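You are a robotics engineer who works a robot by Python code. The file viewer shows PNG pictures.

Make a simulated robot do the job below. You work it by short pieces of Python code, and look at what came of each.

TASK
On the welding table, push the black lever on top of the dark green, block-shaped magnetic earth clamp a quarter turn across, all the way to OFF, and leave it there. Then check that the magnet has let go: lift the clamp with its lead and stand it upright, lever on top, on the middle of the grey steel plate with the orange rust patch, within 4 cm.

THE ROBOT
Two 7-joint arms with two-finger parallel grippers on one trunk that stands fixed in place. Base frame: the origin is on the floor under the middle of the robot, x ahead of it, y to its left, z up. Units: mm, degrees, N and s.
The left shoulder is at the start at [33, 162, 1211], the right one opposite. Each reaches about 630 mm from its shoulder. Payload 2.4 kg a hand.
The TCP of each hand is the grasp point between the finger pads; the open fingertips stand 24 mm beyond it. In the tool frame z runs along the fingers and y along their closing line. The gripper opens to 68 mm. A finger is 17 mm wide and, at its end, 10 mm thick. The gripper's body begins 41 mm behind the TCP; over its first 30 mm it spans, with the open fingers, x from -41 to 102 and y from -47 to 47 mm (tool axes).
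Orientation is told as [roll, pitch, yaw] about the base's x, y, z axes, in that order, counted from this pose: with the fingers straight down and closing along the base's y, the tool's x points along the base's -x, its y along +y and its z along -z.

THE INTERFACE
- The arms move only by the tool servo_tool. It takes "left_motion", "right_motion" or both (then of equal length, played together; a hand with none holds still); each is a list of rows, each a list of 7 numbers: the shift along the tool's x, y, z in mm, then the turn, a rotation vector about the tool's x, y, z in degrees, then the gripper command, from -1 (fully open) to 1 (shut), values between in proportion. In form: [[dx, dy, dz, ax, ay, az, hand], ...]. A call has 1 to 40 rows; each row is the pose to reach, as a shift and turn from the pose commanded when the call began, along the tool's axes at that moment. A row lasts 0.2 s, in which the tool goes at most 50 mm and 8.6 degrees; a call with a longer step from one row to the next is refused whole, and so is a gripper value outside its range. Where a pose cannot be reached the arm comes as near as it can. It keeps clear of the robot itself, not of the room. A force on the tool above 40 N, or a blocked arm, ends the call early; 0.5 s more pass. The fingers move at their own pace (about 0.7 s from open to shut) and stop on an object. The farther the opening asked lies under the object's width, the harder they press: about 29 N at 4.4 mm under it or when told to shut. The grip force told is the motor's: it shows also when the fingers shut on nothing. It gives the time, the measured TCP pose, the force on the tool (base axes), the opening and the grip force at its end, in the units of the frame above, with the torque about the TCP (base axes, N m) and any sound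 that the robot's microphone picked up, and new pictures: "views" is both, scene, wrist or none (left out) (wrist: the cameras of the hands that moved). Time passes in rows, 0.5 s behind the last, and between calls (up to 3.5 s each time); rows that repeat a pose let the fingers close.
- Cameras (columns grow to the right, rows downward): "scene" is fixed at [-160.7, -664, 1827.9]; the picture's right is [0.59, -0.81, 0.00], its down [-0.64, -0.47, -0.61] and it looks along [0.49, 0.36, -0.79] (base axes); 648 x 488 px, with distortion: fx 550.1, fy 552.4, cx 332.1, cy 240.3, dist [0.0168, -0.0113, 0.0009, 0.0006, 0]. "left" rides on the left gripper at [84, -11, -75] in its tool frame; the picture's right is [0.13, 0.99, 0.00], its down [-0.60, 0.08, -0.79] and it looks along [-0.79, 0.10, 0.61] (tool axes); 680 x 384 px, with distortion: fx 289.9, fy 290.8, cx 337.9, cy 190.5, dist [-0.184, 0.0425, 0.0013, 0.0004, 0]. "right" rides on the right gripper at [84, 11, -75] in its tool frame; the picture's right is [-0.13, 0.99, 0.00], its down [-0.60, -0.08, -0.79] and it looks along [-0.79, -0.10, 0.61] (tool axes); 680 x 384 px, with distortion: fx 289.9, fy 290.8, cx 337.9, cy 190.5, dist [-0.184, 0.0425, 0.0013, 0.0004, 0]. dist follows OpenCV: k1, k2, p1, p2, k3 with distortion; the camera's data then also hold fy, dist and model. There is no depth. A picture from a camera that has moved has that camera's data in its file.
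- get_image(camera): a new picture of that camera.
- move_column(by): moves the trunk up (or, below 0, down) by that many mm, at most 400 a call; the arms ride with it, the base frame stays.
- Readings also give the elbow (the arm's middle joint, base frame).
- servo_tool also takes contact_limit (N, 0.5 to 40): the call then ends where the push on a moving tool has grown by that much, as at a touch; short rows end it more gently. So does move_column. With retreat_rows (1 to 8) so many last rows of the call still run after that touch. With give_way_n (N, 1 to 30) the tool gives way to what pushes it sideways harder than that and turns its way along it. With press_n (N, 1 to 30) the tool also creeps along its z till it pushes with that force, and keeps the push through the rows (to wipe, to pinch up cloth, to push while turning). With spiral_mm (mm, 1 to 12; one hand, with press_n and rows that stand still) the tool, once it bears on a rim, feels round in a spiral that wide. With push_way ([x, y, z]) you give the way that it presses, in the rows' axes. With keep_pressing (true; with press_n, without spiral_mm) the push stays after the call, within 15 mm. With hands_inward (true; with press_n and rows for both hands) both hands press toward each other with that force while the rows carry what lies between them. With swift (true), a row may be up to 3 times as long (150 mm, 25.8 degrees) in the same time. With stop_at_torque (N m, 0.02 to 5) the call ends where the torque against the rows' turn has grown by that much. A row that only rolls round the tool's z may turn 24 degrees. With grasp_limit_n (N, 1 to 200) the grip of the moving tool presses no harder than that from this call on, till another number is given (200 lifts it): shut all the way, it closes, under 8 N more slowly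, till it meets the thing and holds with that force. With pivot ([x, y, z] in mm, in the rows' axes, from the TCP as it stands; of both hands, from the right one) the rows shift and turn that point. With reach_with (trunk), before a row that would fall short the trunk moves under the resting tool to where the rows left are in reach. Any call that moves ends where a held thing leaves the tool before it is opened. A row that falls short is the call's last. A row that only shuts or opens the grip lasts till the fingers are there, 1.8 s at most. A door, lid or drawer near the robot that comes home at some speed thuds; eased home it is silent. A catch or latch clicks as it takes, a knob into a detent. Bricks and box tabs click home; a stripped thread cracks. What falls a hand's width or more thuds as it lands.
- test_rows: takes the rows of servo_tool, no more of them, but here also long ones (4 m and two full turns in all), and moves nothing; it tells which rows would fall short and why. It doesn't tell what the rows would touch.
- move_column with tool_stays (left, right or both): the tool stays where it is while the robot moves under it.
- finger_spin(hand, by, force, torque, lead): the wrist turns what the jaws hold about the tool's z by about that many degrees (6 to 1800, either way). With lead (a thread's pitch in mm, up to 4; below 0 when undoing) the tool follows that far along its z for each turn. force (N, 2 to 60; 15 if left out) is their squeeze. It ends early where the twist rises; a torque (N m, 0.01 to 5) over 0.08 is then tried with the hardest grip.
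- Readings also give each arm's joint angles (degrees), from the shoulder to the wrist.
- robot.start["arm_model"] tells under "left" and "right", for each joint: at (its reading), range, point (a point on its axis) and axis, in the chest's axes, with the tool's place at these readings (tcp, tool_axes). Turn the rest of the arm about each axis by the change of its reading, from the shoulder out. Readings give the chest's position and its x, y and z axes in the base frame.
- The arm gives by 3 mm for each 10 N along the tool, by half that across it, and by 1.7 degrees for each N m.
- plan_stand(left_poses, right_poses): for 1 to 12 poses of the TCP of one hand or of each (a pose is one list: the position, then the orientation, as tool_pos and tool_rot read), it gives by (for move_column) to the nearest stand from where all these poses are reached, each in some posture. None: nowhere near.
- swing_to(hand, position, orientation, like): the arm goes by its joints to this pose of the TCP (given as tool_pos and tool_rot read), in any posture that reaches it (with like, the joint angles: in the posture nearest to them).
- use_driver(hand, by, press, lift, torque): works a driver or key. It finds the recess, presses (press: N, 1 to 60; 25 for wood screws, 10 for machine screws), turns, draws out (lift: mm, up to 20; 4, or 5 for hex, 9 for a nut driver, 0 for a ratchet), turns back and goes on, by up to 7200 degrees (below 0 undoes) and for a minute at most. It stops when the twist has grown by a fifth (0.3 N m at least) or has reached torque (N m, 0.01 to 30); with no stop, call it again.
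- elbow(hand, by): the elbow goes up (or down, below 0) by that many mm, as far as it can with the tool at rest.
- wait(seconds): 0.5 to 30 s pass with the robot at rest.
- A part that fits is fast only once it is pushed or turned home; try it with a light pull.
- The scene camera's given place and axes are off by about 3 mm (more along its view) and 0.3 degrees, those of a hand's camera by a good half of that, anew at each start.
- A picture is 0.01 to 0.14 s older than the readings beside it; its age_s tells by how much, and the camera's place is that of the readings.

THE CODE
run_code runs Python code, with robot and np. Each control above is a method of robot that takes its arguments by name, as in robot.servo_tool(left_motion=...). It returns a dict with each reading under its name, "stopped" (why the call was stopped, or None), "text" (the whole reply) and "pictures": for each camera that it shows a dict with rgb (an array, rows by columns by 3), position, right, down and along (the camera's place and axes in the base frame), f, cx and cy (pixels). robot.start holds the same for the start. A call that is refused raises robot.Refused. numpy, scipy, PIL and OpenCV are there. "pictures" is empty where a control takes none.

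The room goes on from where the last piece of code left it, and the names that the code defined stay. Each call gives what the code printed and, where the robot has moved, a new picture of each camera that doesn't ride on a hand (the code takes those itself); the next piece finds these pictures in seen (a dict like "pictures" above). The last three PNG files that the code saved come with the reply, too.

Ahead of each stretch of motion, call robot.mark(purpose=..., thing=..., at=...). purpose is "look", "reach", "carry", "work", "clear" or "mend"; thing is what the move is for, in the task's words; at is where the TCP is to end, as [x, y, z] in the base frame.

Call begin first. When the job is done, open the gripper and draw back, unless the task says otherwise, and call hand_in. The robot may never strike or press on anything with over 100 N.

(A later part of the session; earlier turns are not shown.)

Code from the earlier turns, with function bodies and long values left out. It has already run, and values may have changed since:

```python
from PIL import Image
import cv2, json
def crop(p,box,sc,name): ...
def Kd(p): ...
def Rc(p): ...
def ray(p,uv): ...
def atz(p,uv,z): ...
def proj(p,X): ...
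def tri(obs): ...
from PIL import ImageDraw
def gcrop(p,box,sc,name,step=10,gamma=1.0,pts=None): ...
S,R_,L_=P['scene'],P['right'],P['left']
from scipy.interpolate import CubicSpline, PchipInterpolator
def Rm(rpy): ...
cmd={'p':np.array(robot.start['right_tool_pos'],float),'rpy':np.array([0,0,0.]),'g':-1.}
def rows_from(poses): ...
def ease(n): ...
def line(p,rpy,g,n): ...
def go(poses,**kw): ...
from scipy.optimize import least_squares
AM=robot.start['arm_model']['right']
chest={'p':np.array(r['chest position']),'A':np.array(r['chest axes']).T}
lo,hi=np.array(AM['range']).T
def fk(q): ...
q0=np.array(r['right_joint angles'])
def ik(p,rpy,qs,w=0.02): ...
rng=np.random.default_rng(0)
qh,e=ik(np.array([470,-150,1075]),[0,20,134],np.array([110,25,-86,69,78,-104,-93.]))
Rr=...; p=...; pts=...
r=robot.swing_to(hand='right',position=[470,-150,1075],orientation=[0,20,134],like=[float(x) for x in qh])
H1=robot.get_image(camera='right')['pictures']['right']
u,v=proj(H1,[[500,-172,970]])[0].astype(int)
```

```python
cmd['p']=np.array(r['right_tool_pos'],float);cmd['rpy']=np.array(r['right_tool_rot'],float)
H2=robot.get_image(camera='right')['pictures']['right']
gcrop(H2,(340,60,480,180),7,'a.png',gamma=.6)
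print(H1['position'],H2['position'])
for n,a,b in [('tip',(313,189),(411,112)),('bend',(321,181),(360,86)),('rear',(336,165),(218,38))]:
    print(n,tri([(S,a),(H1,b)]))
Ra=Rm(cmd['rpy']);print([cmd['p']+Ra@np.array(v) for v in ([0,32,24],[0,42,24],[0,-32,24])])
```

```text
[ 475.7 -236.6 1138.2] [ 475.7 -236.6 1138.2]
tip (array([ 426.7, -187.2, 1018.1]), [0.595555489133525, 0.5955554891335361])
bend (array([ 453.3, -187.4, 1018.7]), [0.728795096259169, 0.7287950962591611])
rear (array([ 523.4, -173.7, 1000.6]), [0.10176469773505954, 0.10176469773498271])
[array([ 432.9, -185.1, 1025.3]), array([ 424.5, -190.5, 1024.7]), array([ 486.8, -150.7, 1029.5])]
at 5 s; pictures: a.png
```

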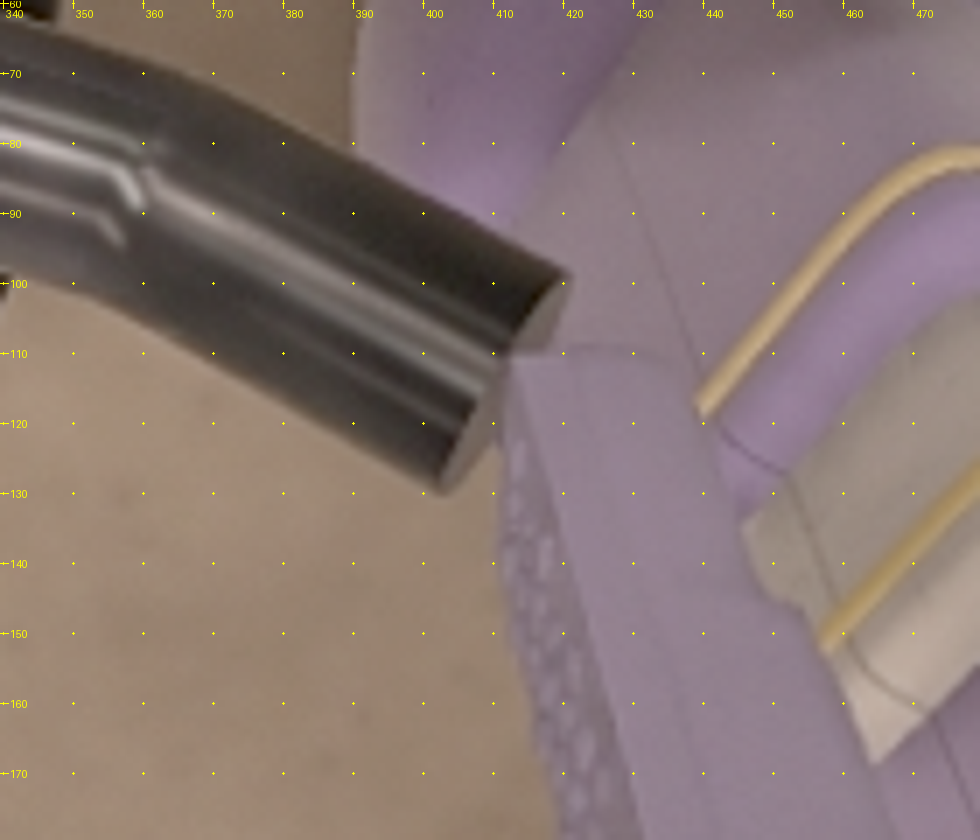

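```python
def spline(keys,n,ts=None):
    # keys: list of (p,rpy,g) after the present pose; smooth, shape-preserving
    K=np.array([np.r_[cmd['p'],cmd['rpy'],cmd['g']]]+[np.r_[k[0],k[1],k[2]] for k in keys],float)
    if ts is None:
        d=np.sqrt((np.diff(K[:,:3],axis=0)**2).sum(1)+9*(np.diff(K[:,3:6],axis=0)**2).sum(1));ts=np.r_[0,np.cumsum(d)]/d.sum()
    f=PchipInterpolator(ts,K)
    return [(v[:3],v[3:6],v[6]) for v in f(ease(n))]
robot.mark(purpose='mend',thing='black lever of the magnetic earth clamp',at=[444,-156,1072])
ps=spline([([457,-165.5,1066],[-3,10,124],-1),([444,-156,1072],[0,18,138],-1)],7,ts=[0,.4,1])
r=go(ps,views='wrist')
H3=r['pictures']['right']
Image.fromarray(H3['rgb']).save('r.png')
gcrop(H3,(180,0,440,150),4.5,'a.png',gamma=.6)
```

```text
clock: 7.0
right_tool_pos: [435.0, -160.4, 1064.1]
right_tool_rot: [-0.3, 17.6, 136.9]
right_ft_force: [0.0, -0.1, -0.6]
right_moment: [0.0, 0.02, -0.03]
right_grip_width: 68.0
right_finger_force: 0.1
right_joint angles: [109.2, 36.8, -84.0, 88.7, 82.4, -105.1, -87.9]
right_elbow: [243.6, -283.3, 1164.7]
right joints allow a turn about the tool's z of: [260.0, -80.0]
trunk travel left (down, up): [-328.0, 521.0]
chest position: [30.5, 0.9, 1116.3]
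chest axes: [[0.9947, -0.0001, -0.1028], [0.0, 1.0, -0.0006], [0.1028, 0.0006, 0.9947]]
stops so far: 1, the hardest at 51 N
at 7 s; pictures: scene, r.png, a.png
```

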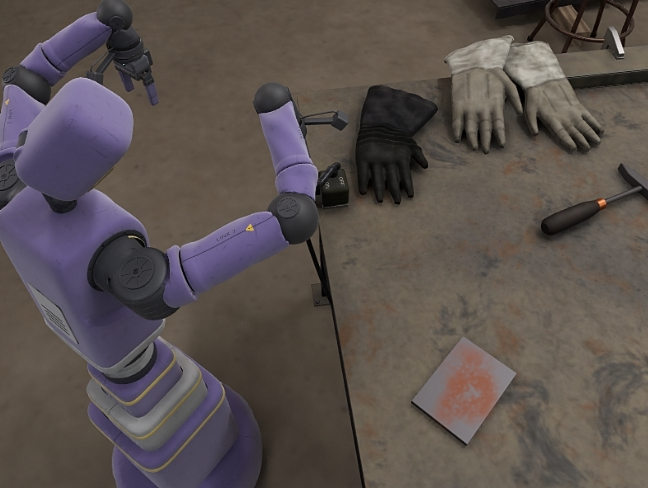

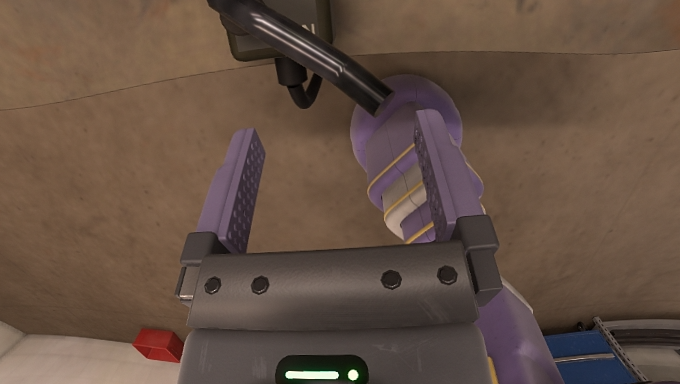

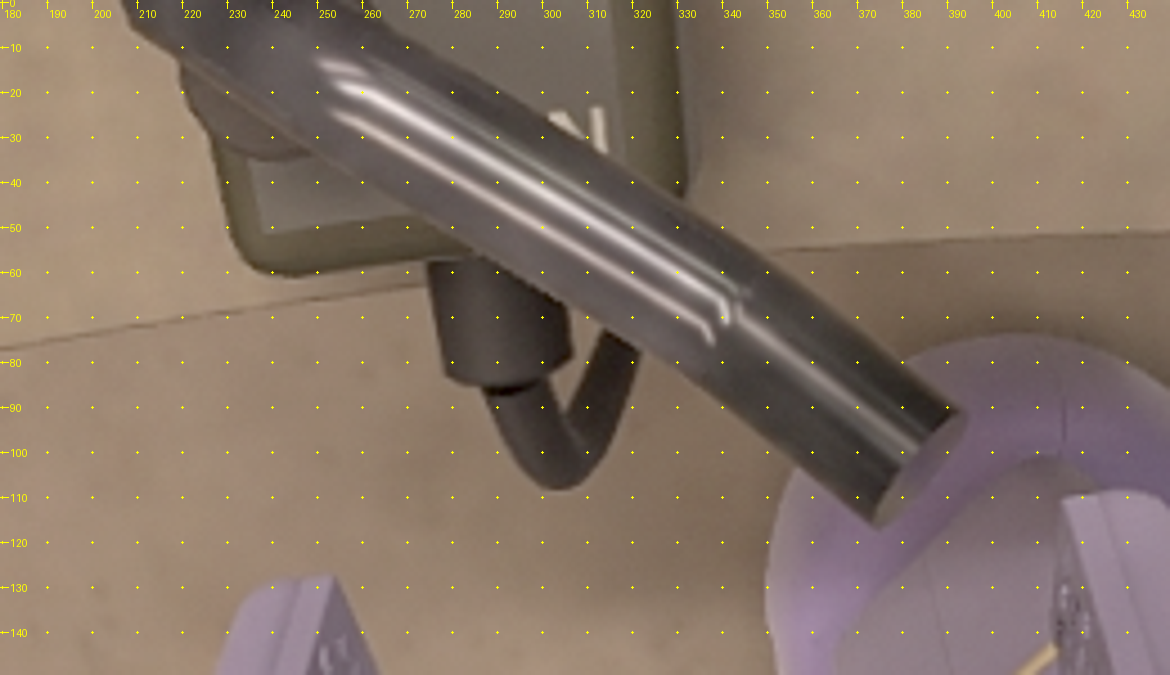

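```python
def sync(r):
    cmd['p']=np.array(r['right_tool_pos'],float);cmd['rpy']=np.array(r['right_tool_rot'],float)
sync(r)
print('tip',tri([(S,(313,189.5)),(H1,(411.5,114)),(H3,(384,103.5))]),tri([(H1,(411.5,114)),(H3,(384,103.5))]))
print('corner',tri([(H1,(252,81.5)),(H3,(238,51.5))]),tri([(H1,(252,81.5)),(H3,(238,51.5)),(L_,(22,85))]))
print('O of OFF',tri([(H1,(260.5,4)),(S,(340.3,178.2)),(R_,(407,200.5))]))
print('N of ON',tri([(H1,(316.5,45.5)),(S,(327.3,186.3))]))
for z in (972,976,980):
    print(z,'H1',[atz(H1,uv,z)[:2] for uv in [(215,14),(252,81.5),(311.5,0),(325,36)]])
    print(z,'H3',[atz(H3,uv,z)[:2] for uv in [(238,51.5),(314.5,0),(317.5,35)]])
for z in (915,920): print('table edge',[atz(H3,uv,z)[:2] for uv in [(180,76.5),(430,50.7)]],[atz(H1,uv,z)[:2] for uv in [(190,110.5),(364,46.5)]])
def ortho(p,z,c,half,sc,name=None,gamma=.6,step=10):
    xs=c[0]+np.arange(-half*sc,half*sc)/sc; ys=c[1]-np.arange(-half*sc,half*sc)/sc
    X,Y=np.meshgrid(xs,ys);W=np.c_[X.ravel(),Y.ravel(),np.full(X.size,z)]
    Yc=(W-p['position'])@Rc(p);x=Yc[:,0]/Yc[:,2];y=Yc[:,1]/Yc[:,2];r2=x*x+y*y;k1,k2,p1,p2,k3=p['dist']
    f=1+k1*r2+k2*r2*r2
    u=(x*f+2*p1*x*y+p2*(r2+2*x*x))*p['f']+p['cx'];v=(y*f+p1*(r2+2*y*y)+2*p2*x*y)*p['fy']+p['cy']
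    a=(255*(p['rgb']/255.)**gamma).astype(np.uint8)
    im=Image.fromarray(cv2.remap(a,u.reshape(X.shape).astype(np.float32),v.reshape(X.shape).astype(np.float32),cv2.INTER_CUBIC))
    d=ImageDraw.Draw(im)
    for gx in range(int(np.ceil(xs[0]/step)*step),int(xs[-1]),step):
        d.text(((gx-xs[0])*sc-8,0),str(gx),fill=(255,255,0))
        for gy in range(int(np.ceil(ys[-1]/step)*step),int(ys[0]),step):
            U=(gx-xs[0])*sc;V=(ys[0]-gy)*sc;d.ellipse([U-1,V-1,U+1,V+1],fill=(255,255,0));d.text((0,V-5),str(gy),fill=(255,255,0))
    if name: im.save(name)
    return im
ortho(H1,976,(500,-180),60,7,'a.png');ortho(H3,976,(500,-180),60,7,'b.png');ortho(H1,1018,(470,-185),60,7,'c.png');
```

```text
tip (array([ 426.8, -185.6, 1016.3]), [0.7164949349054947, 1.6673292875472407, 1.8594566934822923]) (array([ 425.1, -184. , 1011.9]), [1.6360018050323057, 1.6360018050324459])
corner (array([ 507.7, -143.1,  973.9]), [1.5304423346169291, 1.5304423346169695]) (array([ 508.4, -141.9,  971.6]), [1.8228687159548238, 1.283309602639854, 0.5847894256453563])
O of OFF (array([ 514.3, -191.3,  975.6]), [1.5617290326381397, 2.3907482629417105, 3.0925906126219127])
N of ON (array([ 478. , -183.5,  980.4]), [0.4396521859152818, 0.4396521859152822])
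972 H1 [array([ 538. , -173.8]), array([ 506.5, -142.3]), array([ 490. , -201.7]), array([ 475.9, -187.2])]
972 H3 [array([ 509.6, -142.2]), array([ 489.6, -196.4]), array([ 475.5, -181.7])]
976 H1 [array([ 536.5, -175.3]), array([ 505.7, -144.6]), array([ 489.7, -202.5]), array([ 475.9, -188.4])]
976 H3 [array([ 508.8, -143.6]), array([ 489.2, -196.7]), array([ 475.5, -182.3])]
980 H1 [array([ 535. , -176.8]), array([ 505. , -146.9]), array([ 489.3, -203.4]), array([ 475.9, -189.6])]
980 H3 [array([ 508., -145.]), array([ 488.8, -197. ]), array([ 475.4, -182.9])]
table edge [array([554.6, -70.8]), array([ 401.4, -224.4])] [array([566.8, -56.2]), array([ 446.5, -176.1])]
table edge [array([552.9, -73.6]), array([ 402.8, -224. ])] [array([564.8, -60.3]), array([ 447.1, -177.5])]
at 7 s; pictures: a.png, b.png, c.png
```

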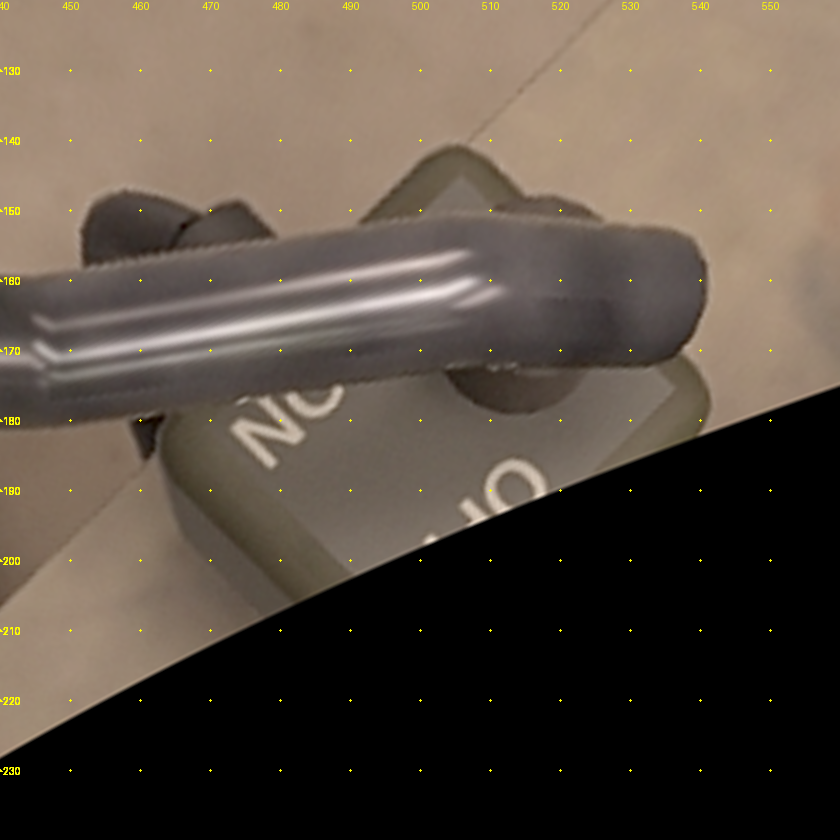

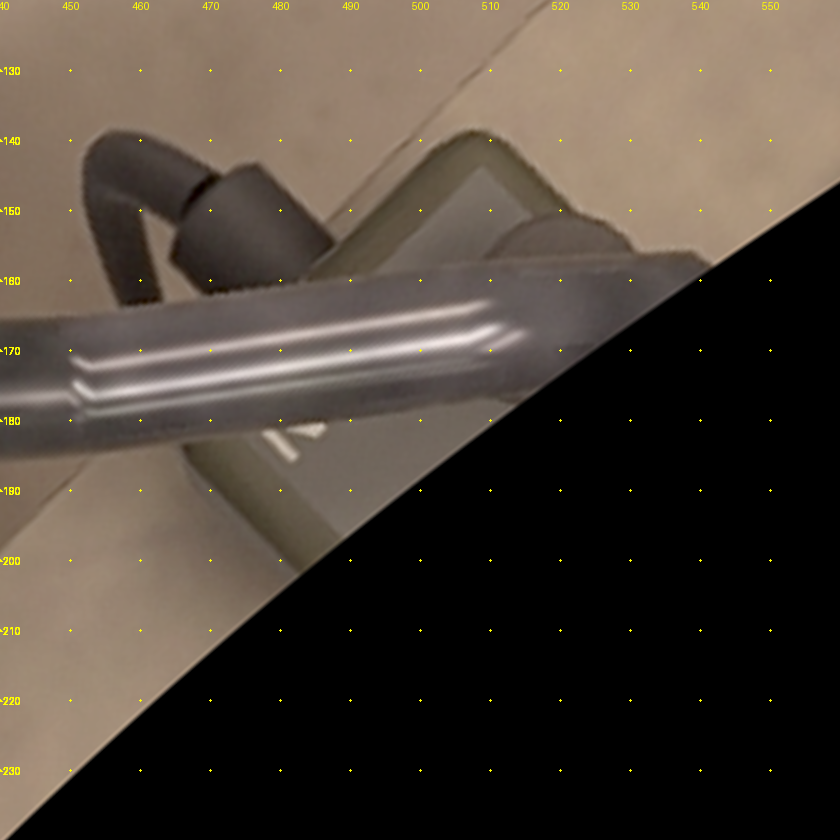

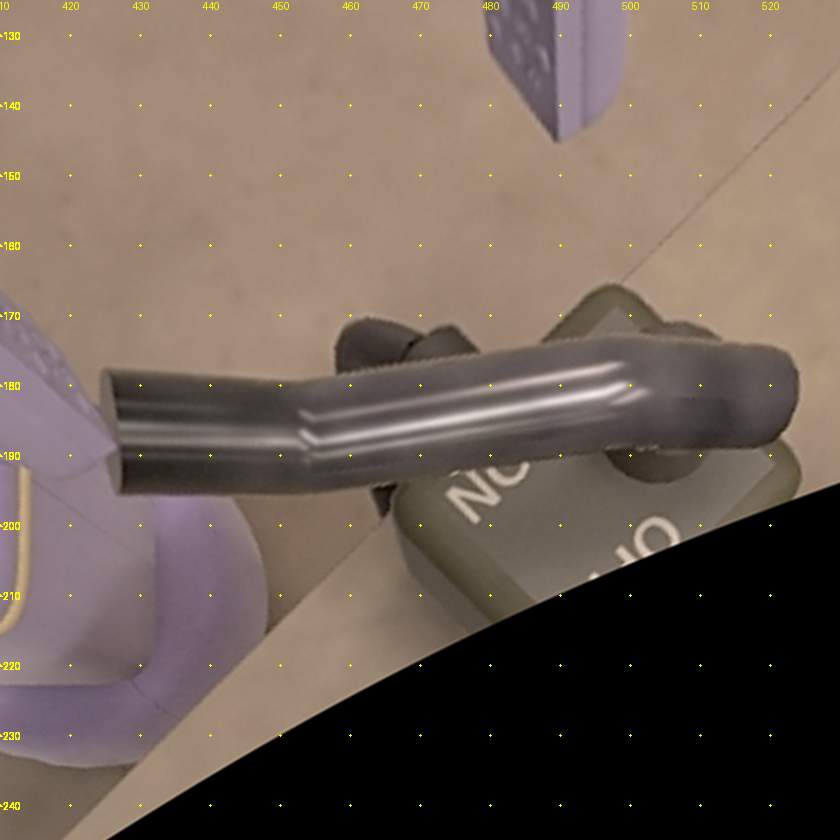

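```python
hub=np.array([515.5,-165.5])
def pushpose(a,gap=0.,rad=72.,z=1003.,lean=10.):
    # a: lever direction (deg); fingers' front face against the lever's trailing side
    u=np.array([np.cos(np.radians(a)),np.sin(np.radians(a))]);t=np.array([-u[1],u[0]])
    rpy=np.array([0,lean,a-90.]);c=np.r_[hub+rad*u-(17+gap)*t,z]
    return c-12*Rm(rpy)[:,2],rpy,1.
p0,rp0,_=pushpose(192,gap=10);print(p0,rp0)
ps=spline([([p0[0]-3,p0[1]+1,1056],[0,13,116],1),(p0,rp0,1)],11,ts=[0,.5,1])
ps=[(p,o,1.) for p,o,g in ps]
t=robot.test_rows(right_motion=rows_from(ps+[pushpose(a) for a in range(192,290,6)]));print(t['text'])
if 'short' not in t['text']:
    robot.mark(purpose='reach',thing='black lever of the magnetic earth clamp',at=[float(x) for x in p0])
    r=go(ps,views='wrist');H4=r['pictures']['right'];Image.fromarray(H4['rgb']).save('r.png')
    gcrop(H4,(60,0,460,220),3,'a.png',gamma=.6,step=20)
```

```text
[ 439.  -152.  1014.8] [  0.  10. 102.]
right hand would fall short: row 27, 28 (row 27: joint 7 at its end (1 is at the shoulder); short by 9.0 mm and 6.0 degrees; another posture of the arm reaches the last pose; with reach_with the robot looks for a place from which the rows are in reach)
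at 7 s; pictures: scene
```

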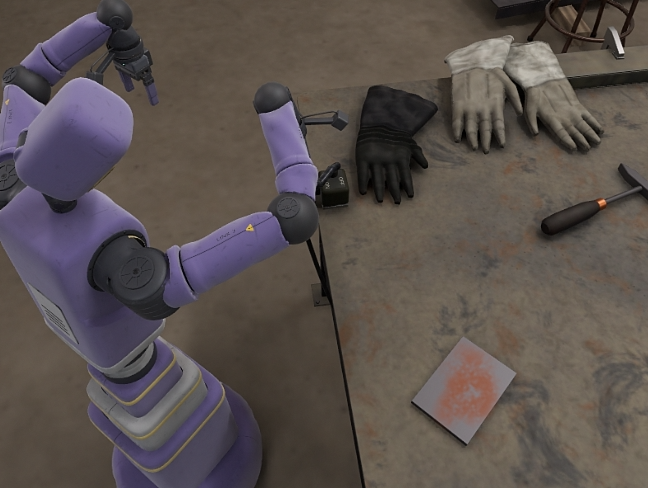

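```python
def pushpose(a,gap=0.,rad=72.,z=1003.,lean=12.):
    u=np.array([np.cos(np.radians(a)),np.sin(np.radians(a))]);t=np.array([-u[1],u[0]])
    yaw=114+(a-192)*0.64;dl=np.radians(yaw-(a-90))
    sup=8.3+8.5*np.cos(dl)+8*abs(np.sin(dl))
    rpy=np.array([0,lean,yaw]);c=np.r_[hub+rad*u-(sup+gap)*t,z]
    return c-12*Rm(rpy)[:,2],rpy,1.
p0,rp0,_=pushpose(192,gap=9);print(p0,rp0)
ps=spline([([p0[0]-3,p0[1]+1,1056],[0,14,123],1),(p0,rp0,1)],10,ts=[0,.55,1])
ps=[(p,o,1.) for p,o,g in ps]
t=robot.test_rows(right_motion=rows_from(ps+[pushpose(a) for a in range(192,296,6)]));print(t['text'])
if 'short' not in t['text']:
    robot.mark(purpose='reach',thing='black lever of the magnetic earth clamp',at=[float(x) for x in p0])
    r=go(ps,views='wrist',contact_limit=8);H4=r['pictures']['right'];Image.fromarray(H4['rgb']).save('r.png')
    gcrop(H4,(60,0,460,220),3,'a.png',gamma=.6,step=20)
```

```text
[ 438.4 -151.5 1014.7] [  0.  12. 114.]
every row is in reach
clock: 10.3
right_tool_pos: [439.0, -151.4, 1015.5]
right_tool_rot: [0.3, 12.2, 114.5]
right_ft_force: [-0.4, -0.4, -0.1]
right_moment: [0.01, -0.03, 0.04]
right_grip_width: 0.0
right_finger_force: 21.0
right_joint angles: [107.6, 32.7, -93.4, 81.5, 88.3, -99.4, -66.9]
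right_elbow: [253.5, -266.8, 1159.0]
right joints allow a turn about the tool's z of: [240.0, -100.0]
trunk travel left (down, up): [-328.0, 521.0]
chest position: [29.5, 0.4, 1117.2]
chest axes: [[0.9947, -0.0001, -0.1027], [0.0, 1.0, -0.0007], [0.1027, 0.0007, 0.9947]]
stops so far: 1, the hardest at 51 N
at 10 s; pictures: scene, r.png, a.png
```

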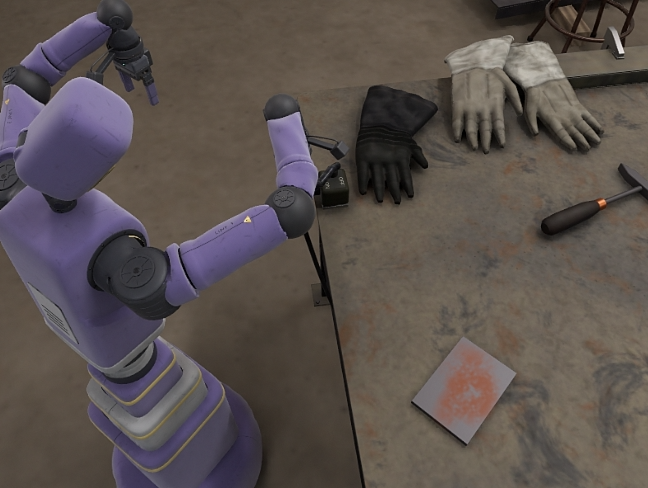

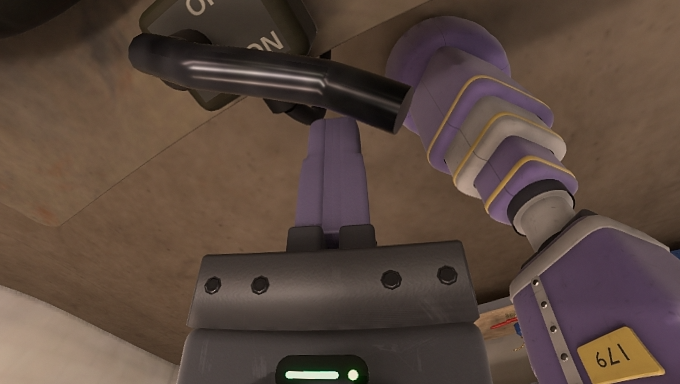

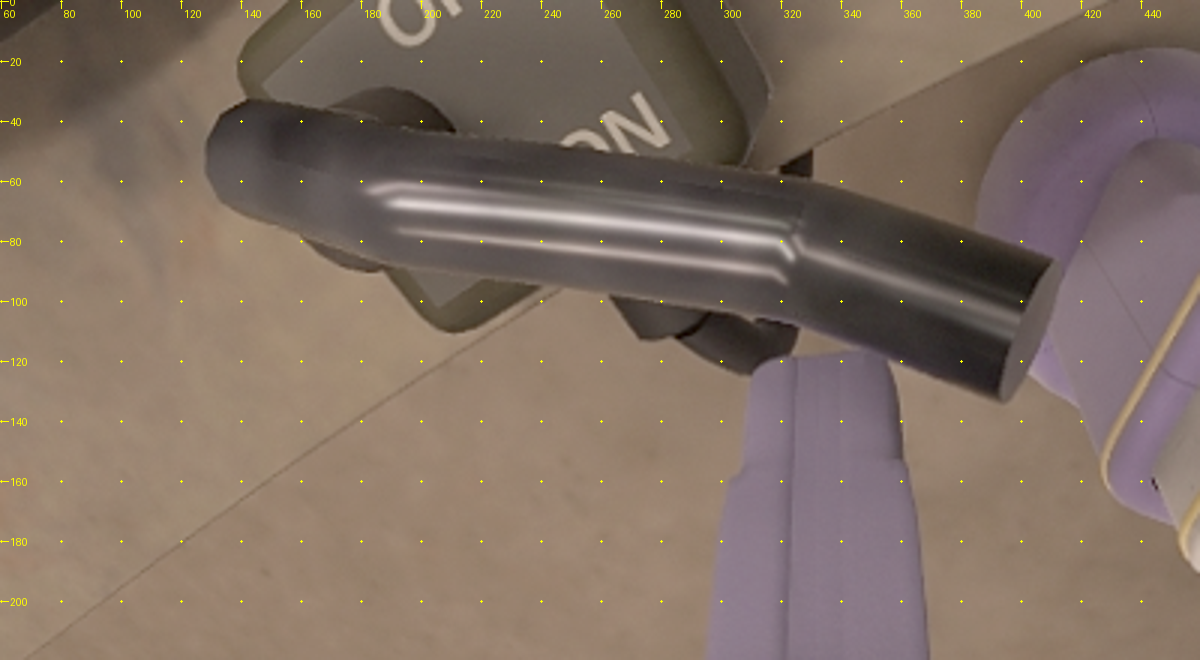

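```python
print('tip',tri([(H4,(402.5,109.5)),(H3,(384,103.5)),(S,(313,189.5))]))
print('corner',tri([(H4,(208,101.5)),(H3,(238,51.5))]),[atz(H4,uv,976) for uv in [(208,101.5),(147.5,22.5),(259,0),(290,49)]])
robot.mark(purpose='work',thing='black lever of the magnetic earth clamp',at=[float(x) for x in pushpose(280)[0]])
ps=[pushpose(192,gap=4.5)]+[pushpose(a) for a in np.arange(192,238,3.)]
r=go(ps,views='wrist',contact_limit=28);H5=r['pictures']['right'];Image.fromarray(H5['rgb']).save('r.png')
ortho(H5,976,(495,-195),70,6,'a.png');
```

```text
tip (array([ 427.6, -184.4, 1015.5]), [0.9414825955371554, 0.4502538954760032, 1.2878543836397014])
corner (array([ 510.9, -138.6,  963.1]), [0.7406741343724713, 0.7406741343724609]) [array([ 505.5, -145.2,  976. ]), array([ 536.7, -177.1,  976. ]), array([ 488. , -196.8,  976. ]), array([ 471.2, -180.4,  976. ])]
clock: 14.2
right_tool_pos: [461.0, -214.2, 1015.7]
right_tool_rot: [-0.1, 11.9, 143.4]
right_ft_force: [-0.2, -0.2, 0.4]
right_moment: [-0.01, 0.01, -0.01]
right_grip_width: 0.0
right_finger_force: 21.3
right_joint angles: [106.4, 42.1, -91.6, 78.2, 85.2, -93.3, -107.9]
right_elbow: [235.8, -303.3, 1150.6]
right joints allow a turn about the tool's z of: [280.0, -60.0]
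trunk travel left (down, up): [-328.0, 521.0]
chest position: [29.4, -0.1, 1117.2]
chest axes: [[0.9947, 0.0, -0.1026], [0.0, 1.0, -0.0002], [0.1026, 0.0002, 0.9947]]
stops so far: 1, the hardest at 51 N
at 14 s; pictures: scene, r.png, a.png
```

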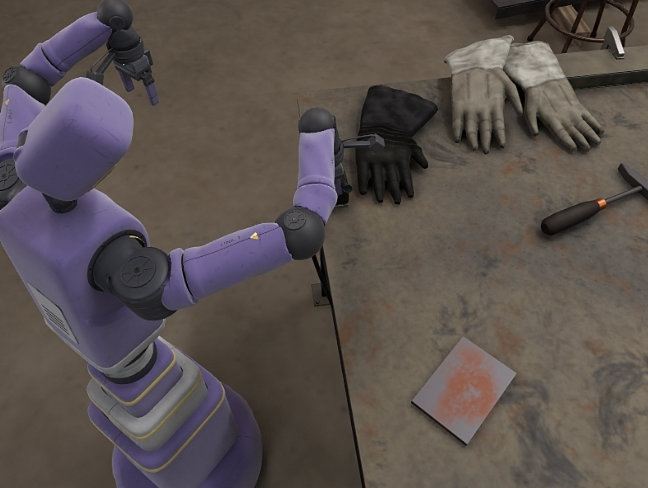

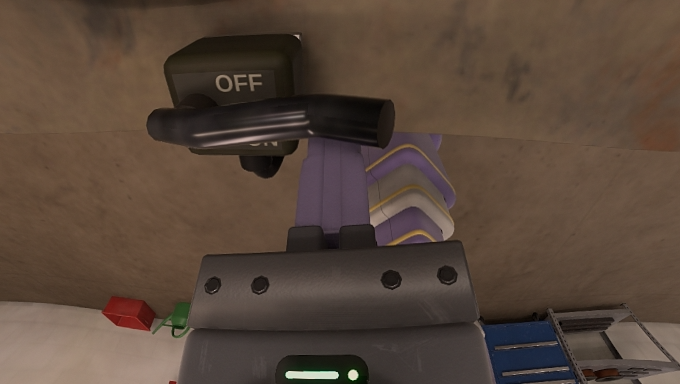

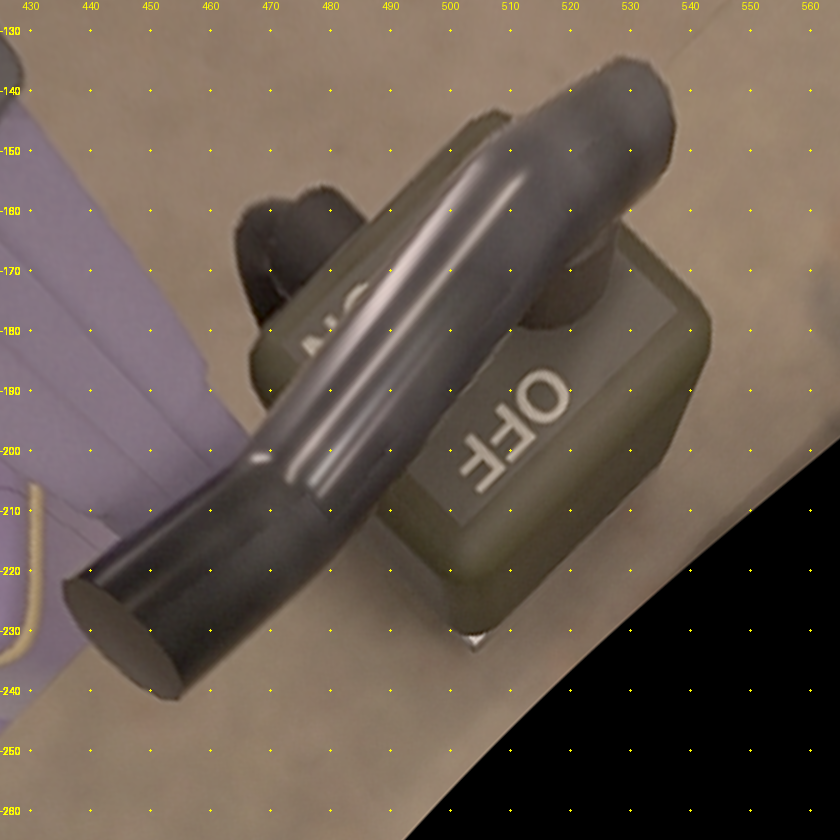

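```python
def levang(H,uv):
    p=atz(H,uv,1016);d=p[:2]-hub;return p,np.degrees(np.arctan2(d[1],d[0]))%360,np.linalg.norm(d)
print(levang(H5,(386.5,123.5)),levang(H4,(402.5,109.5)),H5['position'])
gcrop(H5,(135,20,325,190),6,'a.png',gamma=.5)
gcrop(H4,(120,0,340,130),5.5,'b.png',gamma=.5)
```

```text
(array([ 464.9, -242.3, 1016. ]), np.float64(236.64932852742484), np.float64(91.95871029170894)) (array([ 427.2, -183.7, 1016. ]), np.float64(191.65029905249108), np.float64(90.12201183087691)) [ 508.3 -264.4 1105.6]
at 14 s; pictures: a.png, b.png
```

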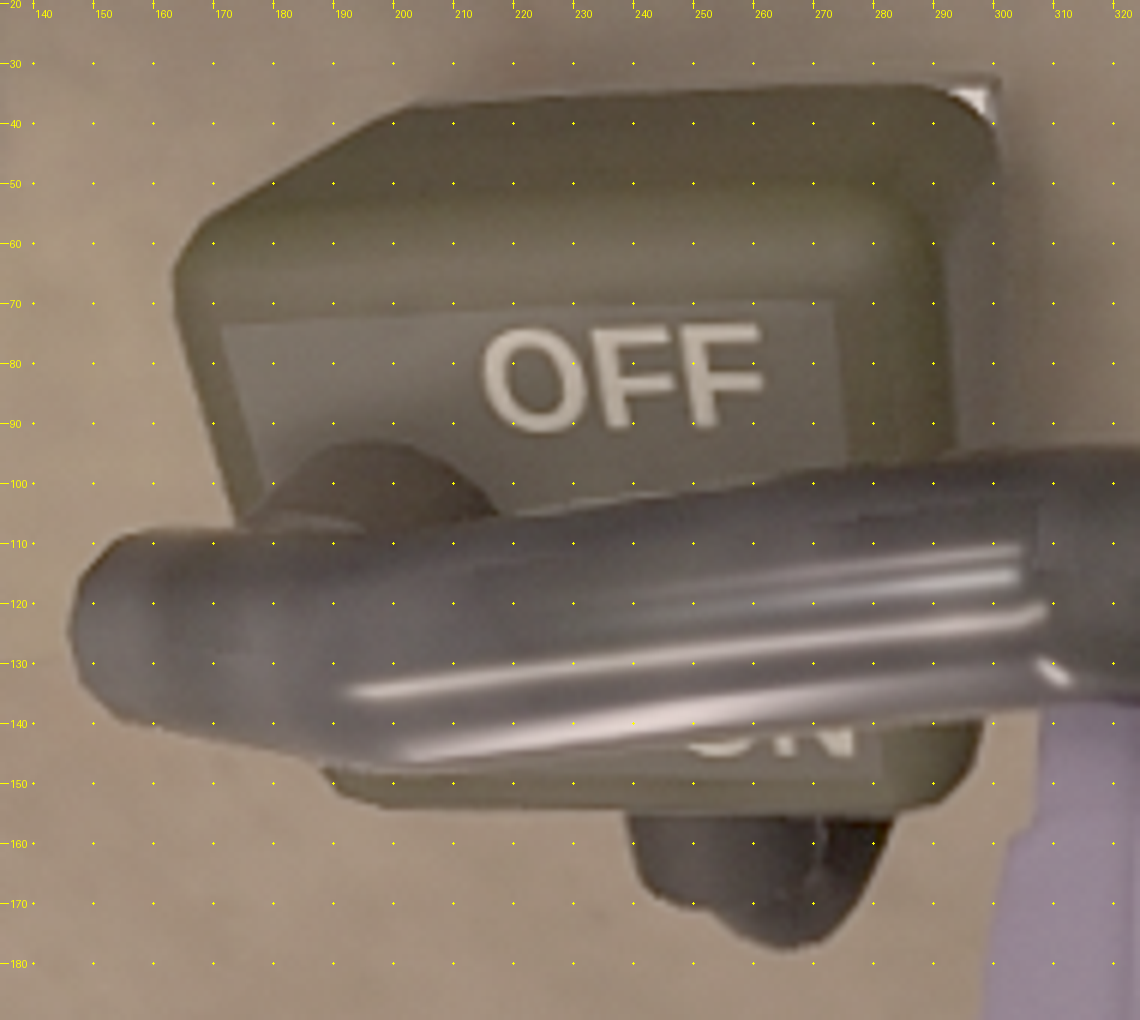

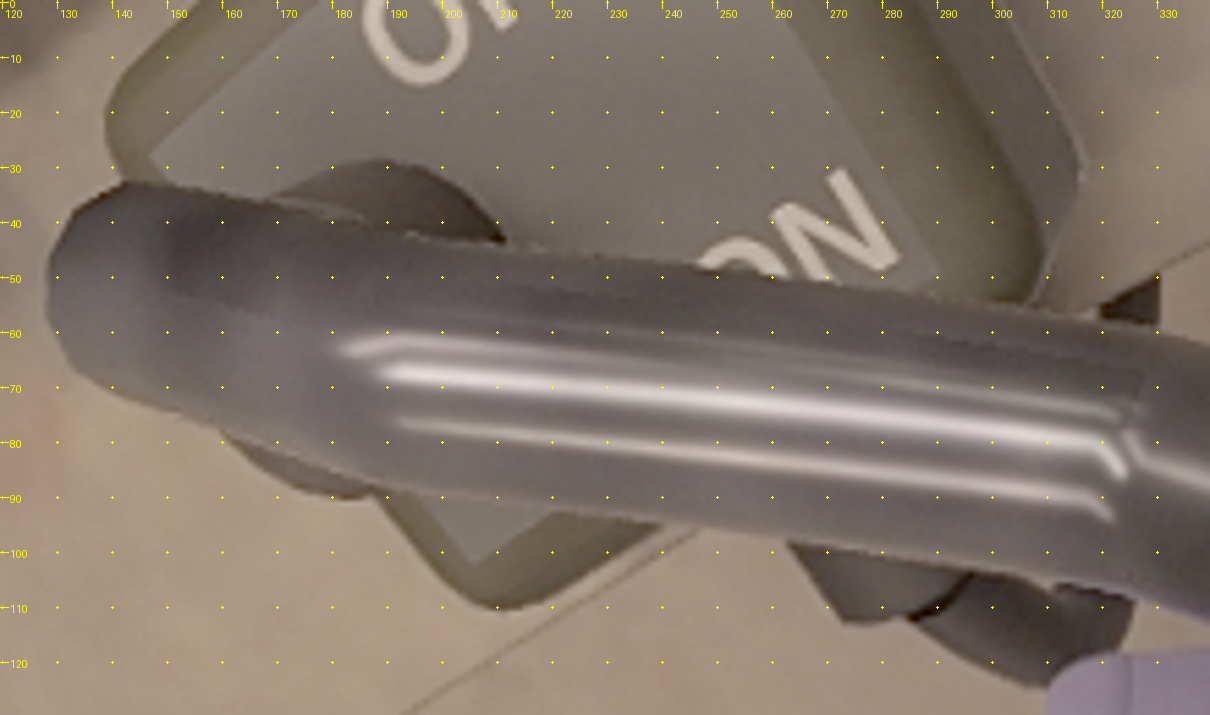

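```python
SG={'A':(1,1),'B':(-1,1),'C':(-1,-1),'D':(1,-1)}
def corner(x,k):
    cx,cy,z,a,le,ln=x;e=np.array([np.cos(np.radians(a)),np.sin(np.radians(a)),0]);n=np.array([e[1],-e[0],0])
    return np.array([cx,cy,z])+SG[k][0]*le/2*e+SG[k][1]*ln/2*n
obs=[(H5,'A',(171.2,73.7)),(H5,'B',(273.3,69.3)),(H5,'C',(281.5,149.3)),(H4,'A',(146.5,27.8)),(H4,'D',(206,102.3)),(H3,'D',(238,51.5))]
fit=least_squares(lambda x:np.concatenate([proj(H,corner(x,k))[0]-uv for H,k,uv in obs]),[503,-178,976,44,52,44]);print(fit.x,fit.fun)
B0=fit.x.copy()
ps=[pushpose(a) for a in np.arange(239.5,265,2.5)]
r=go(ps,views='wrist',contact_limit=10);H6=r['pictures']['right'];Image.fromarray(H6['rgb']).save('r.png')
gcrop(H6,(110,20,430,220),3.6,'a.png',gamma=.5,step=20,pts=proj(H6,[corner(B0,k) for k in 'ABCD']))
```

```text
[ 505.2 -176.5  971.6   44.6   53.4   44.1] [-1.3 -0.4  0.1  0.5 -0.1 -0.3  0.7 -0.3 -0.8 -0.2  1.4  0.9]
clock: 16.8
right_tool_pos: [489.5, -235.6, 1015.1]
right_tool_rot: [0.1, 12.1, 160.7]
right_ft_force: [0.6, -0.4, -0.1]
right_moment: [0.0, 0.0, 0.0]
right_grip_width: 0.0
right_finger_force: 20.6
right_joint angles: [104.8, 39.9, -90.1, 65.6, 85.3, -89.5, -135.3]
right_elbow: [242.6, -295.9, 1146.2]
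right joints allow a turn about the tool's z of: [310.0, -30.0]
trunk travel left (down, up): [-328.0, 521.0]
chest position: [29.6, -0.1, 1117.2]
chest axes: [[0.9947, 0.0, -0.1027], [0.0, 1.0, -0.0002], [0.1027, 0.0002, 0.9947]]
stops so far: 1, the hardest at 51 N
at 17 s; pictures: scene, r.png, a.png
```

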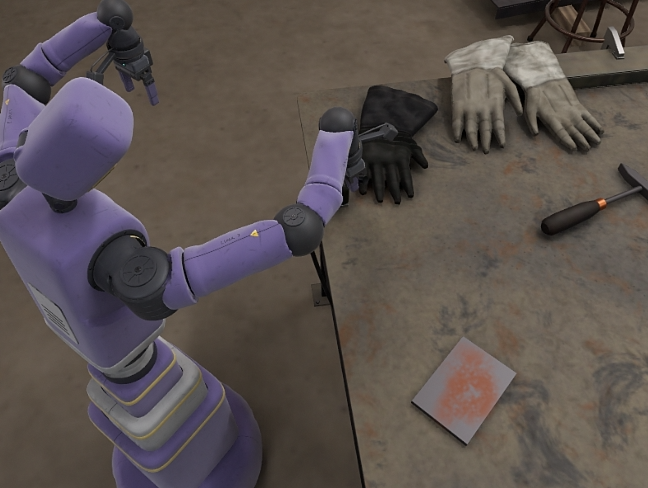

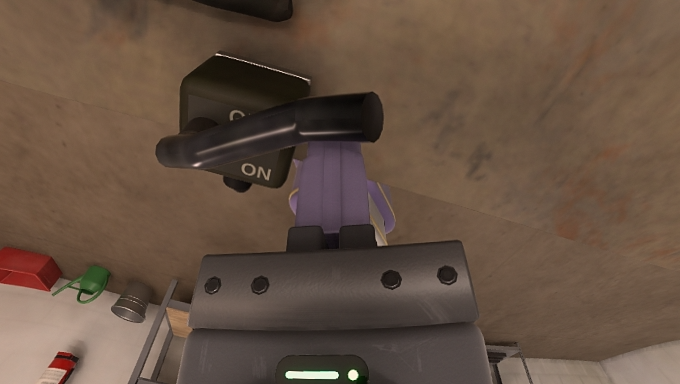

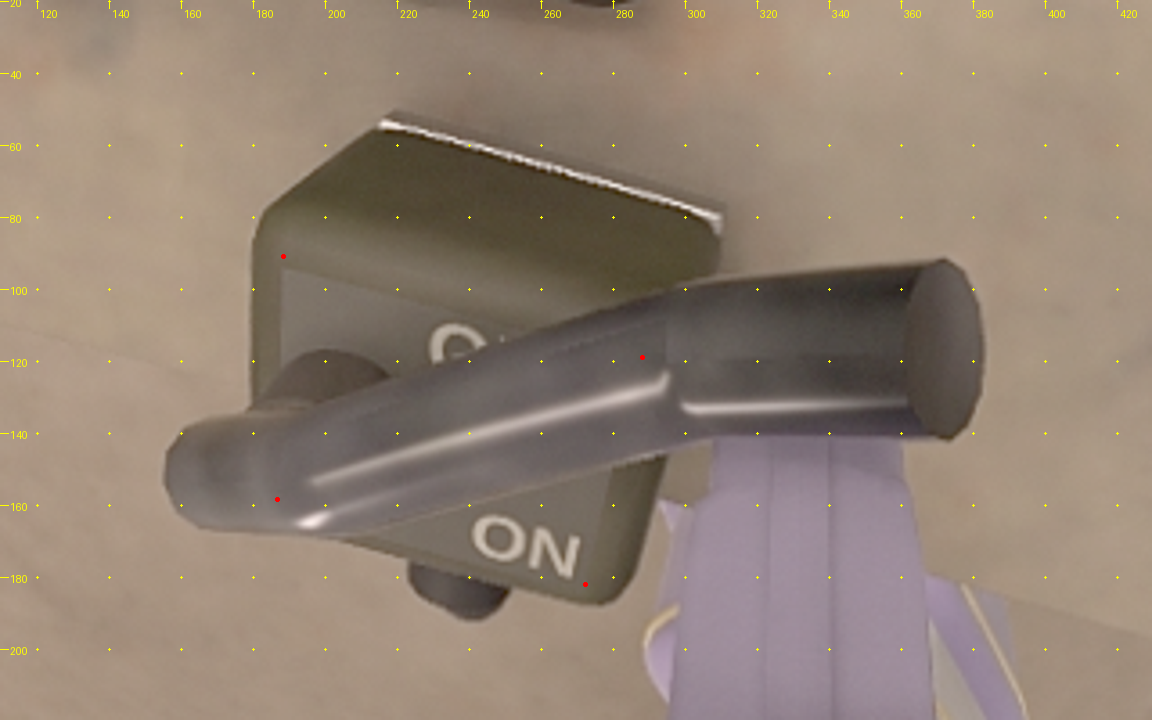

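```python
print(levang(H6,(372,116.5)))
ps=[pushpose(a) for a in np.arange(266.5,283,2.)]
r=go(ps,views='wrist',contact_limit=3.5);H7=r['pictures']['right'];Image.fromarray(H7['rgb']).save('r.png')
gcrop(H7,(110,20,430,240),3.6,'a.png',gamma=.5,step=20,pts=proj(H7,[corner(B0,k) for k in 'ABCD']))
```

```text
(array([ 505.4, -255.8, 1016. ]), np.float64(263.63278379393915), np.float64(90.83097311160942))
clock: 18.9
right_tool_pos: [511.6, -240.0, 1015.5]
right_tool_rot: [0.1, 11.9, 172.2]
right_ft_force: [-1.6, -0.6, 0.7]
right_moment: [0.01, 0.0, 0.02]
right_grip_width: 0.0
right_finger_force: 20.7
right_joint angles: [103.7, 33.9, -88.5, 50.9, 86.3, -87.8, -155.3]
right_elbow: [253.0, -273.2, 1148.2]
right joints allow a turn about the tool's z of: [330.0, -10.0]
trunk travel left (down, up): [-328.0, 521.0]
chest position: [29.3, -0.1, 1117.2]
chest axes: [[0.9947, -0.0001, -0.1024], [0.0001, 1.0, -0.0002], [0.1024, 0.0002, 0.9947]]
heard: click
stops so far: 1, the hardest at 51 N
at 19 s; pictures: scene, r.png, a.png
```

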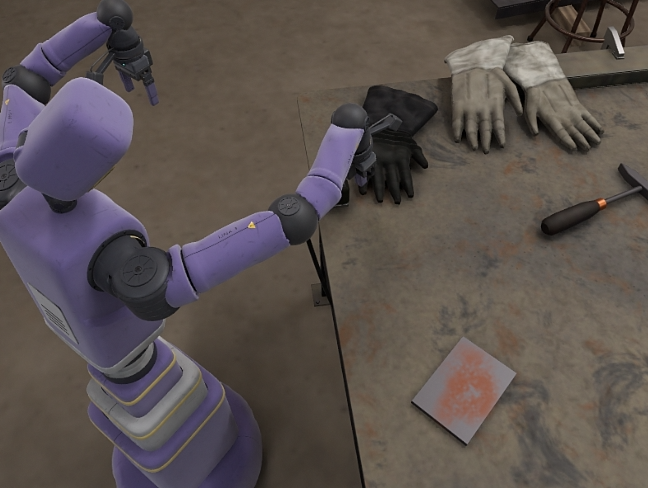

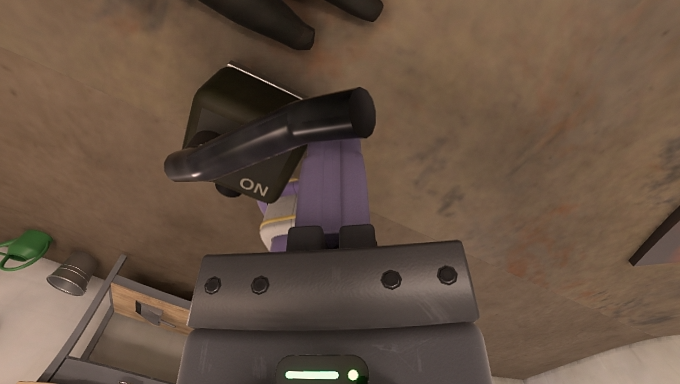

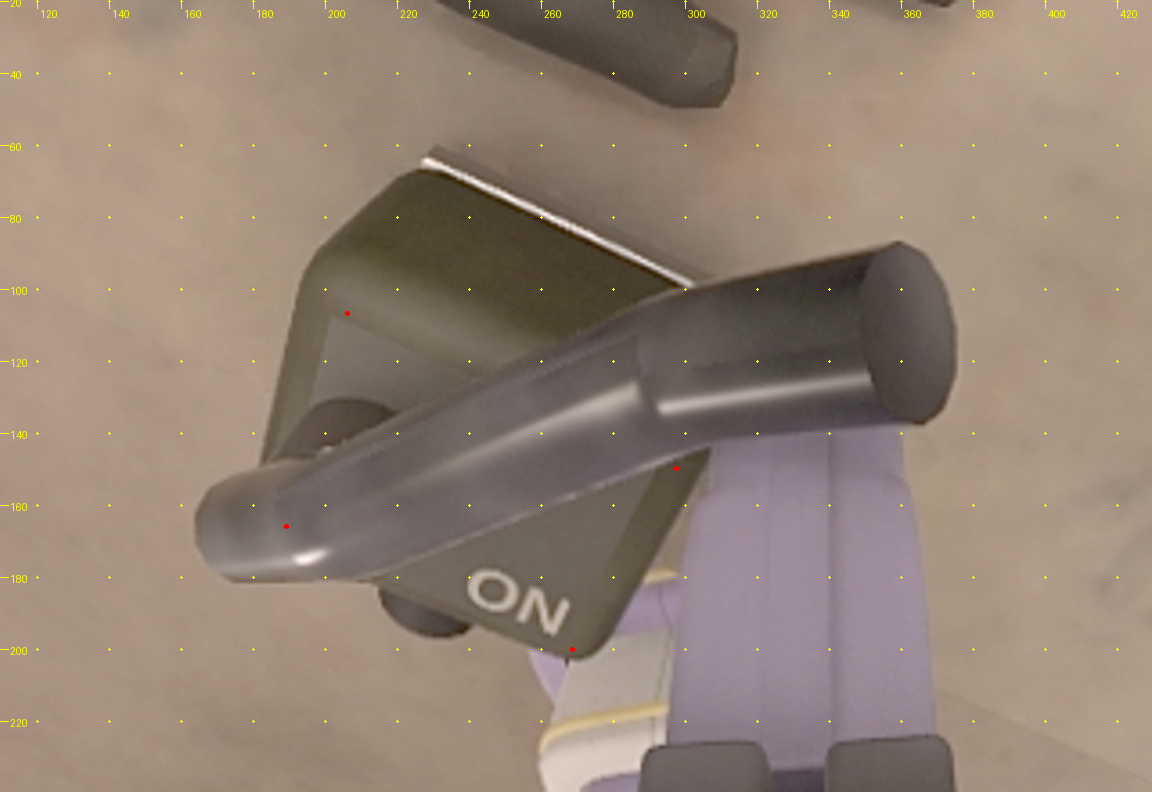

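```python
print(levang(H7,(362,112)))
for H,uvs in ((H6,[(215,53.7),(310,80.3)]),(H7,[(227,63.7),(303,99.3)])):
    a,b=[atz(H,uv,920) for uv in uvs];print(a,b,np.degrees(np.arctan2(*(a-b)[1::-1])),np.linalg.norm(a-b))
ortho(H6,974,(505,-185),60,7,'a.png',gamma=.5);ortho(H7,974,(505,-185),60,7,'b.png',gamma=.5)
gcrop(H7,(160,50,330,215),6,'c.png',gamma=.45)
```

```text
(array([ 535.7, -253. , 1016. ]), np.float64(283.0047891120754), np.float64(89.76176064342908))
[ 546.3 -171.7  920. ] [ 501.1 -217.5  920. ] 45.39217944914378 64.32393924063723
[ 547.8 -170.2  920. ] [ 509.7 -210.4  920. ] 46.49301540573513 55.32772047348937
at 19 s; pictures: a.png, b.png, c.png
```

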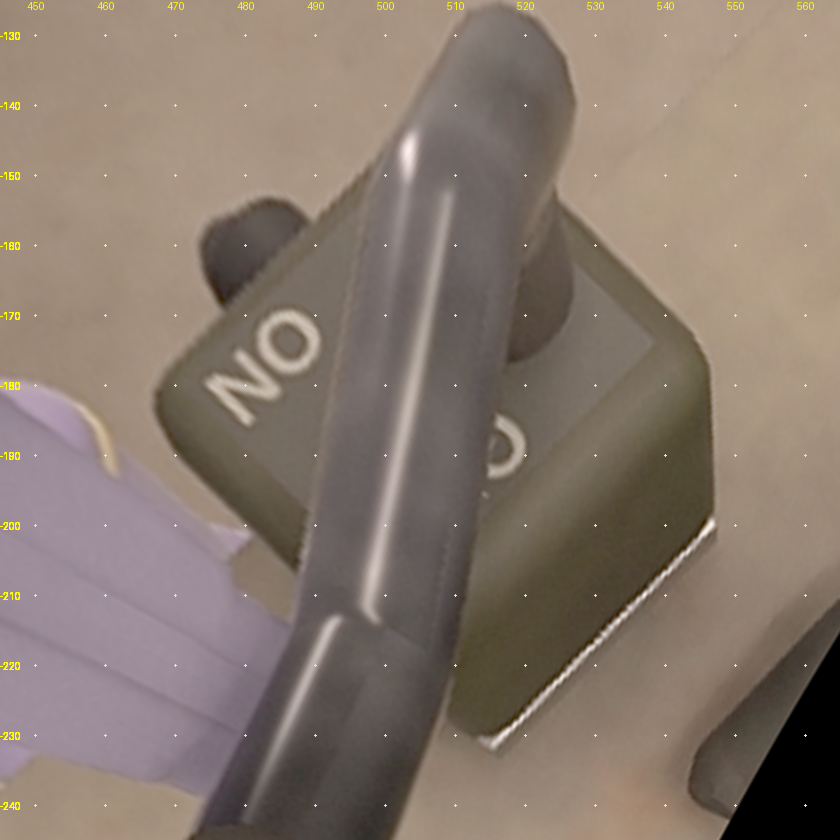

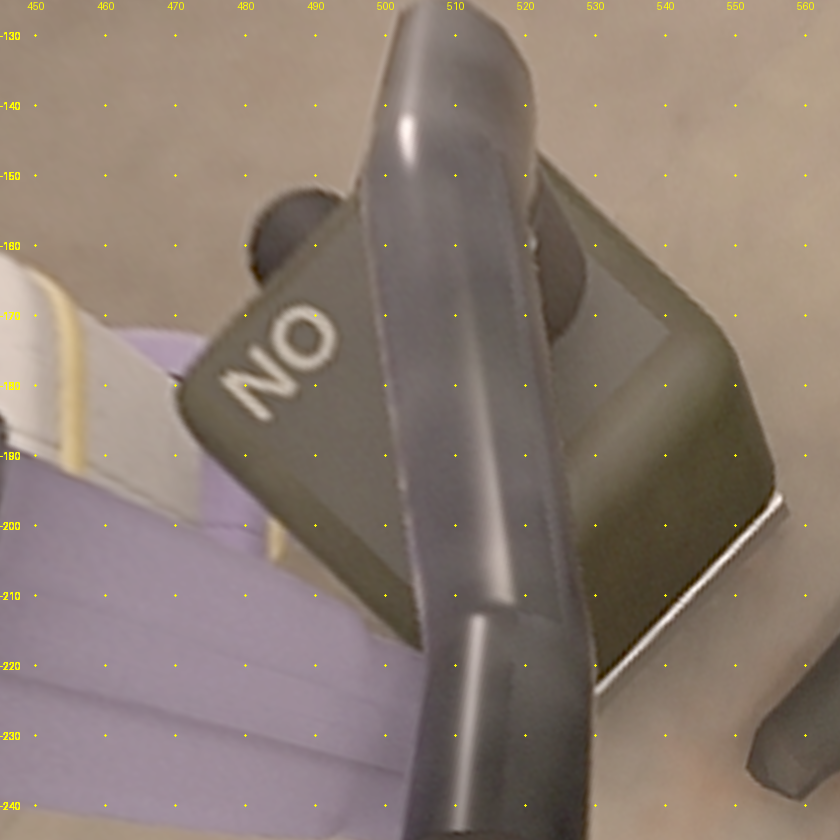

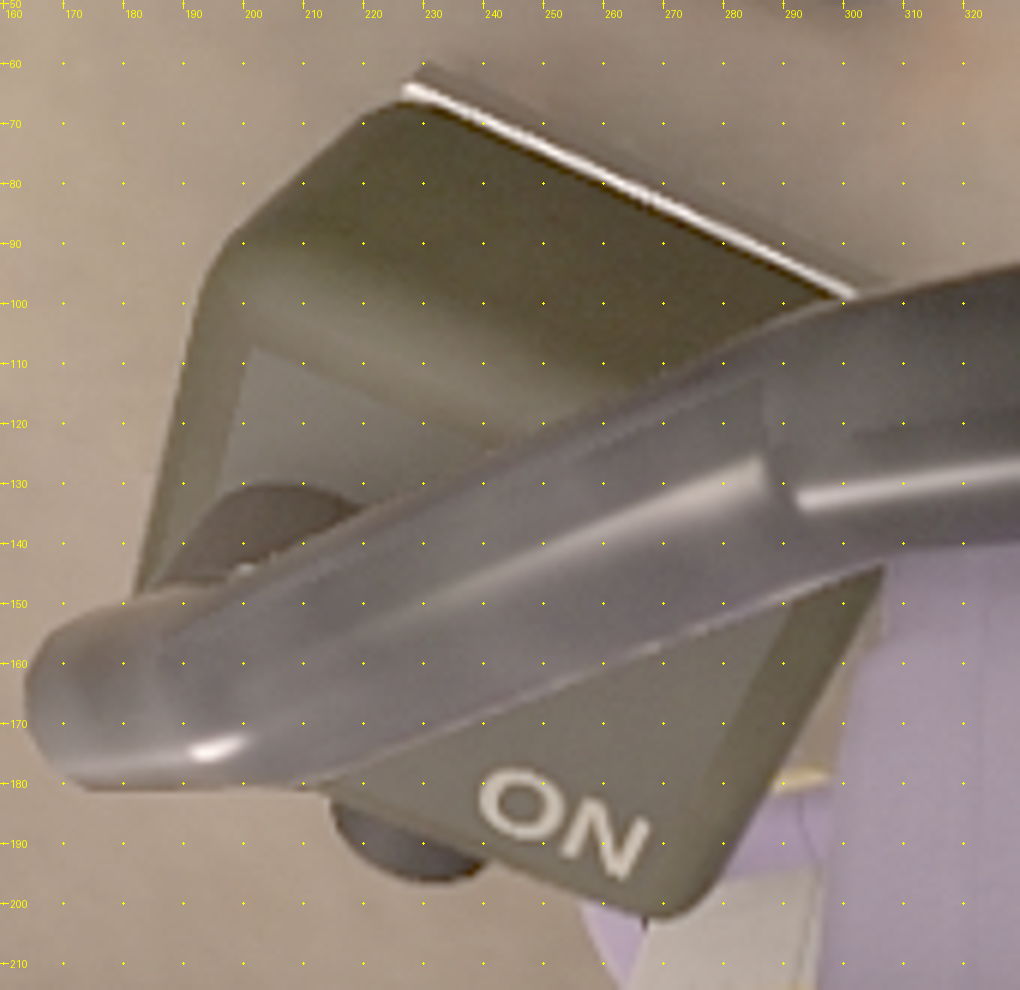

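```python
gcrop(H6,(165,40,325,200),6.5,'a.png',gamma=.45)
gcrop(H3,(210,0,350,120),7.5,'b.png',gamma=.45)
gcrop(H3,(215,95,475,265),4.5,'c.png',gamma=.6)
```

```text
at 19 s; pictures: a.png, b.png, c.png
```

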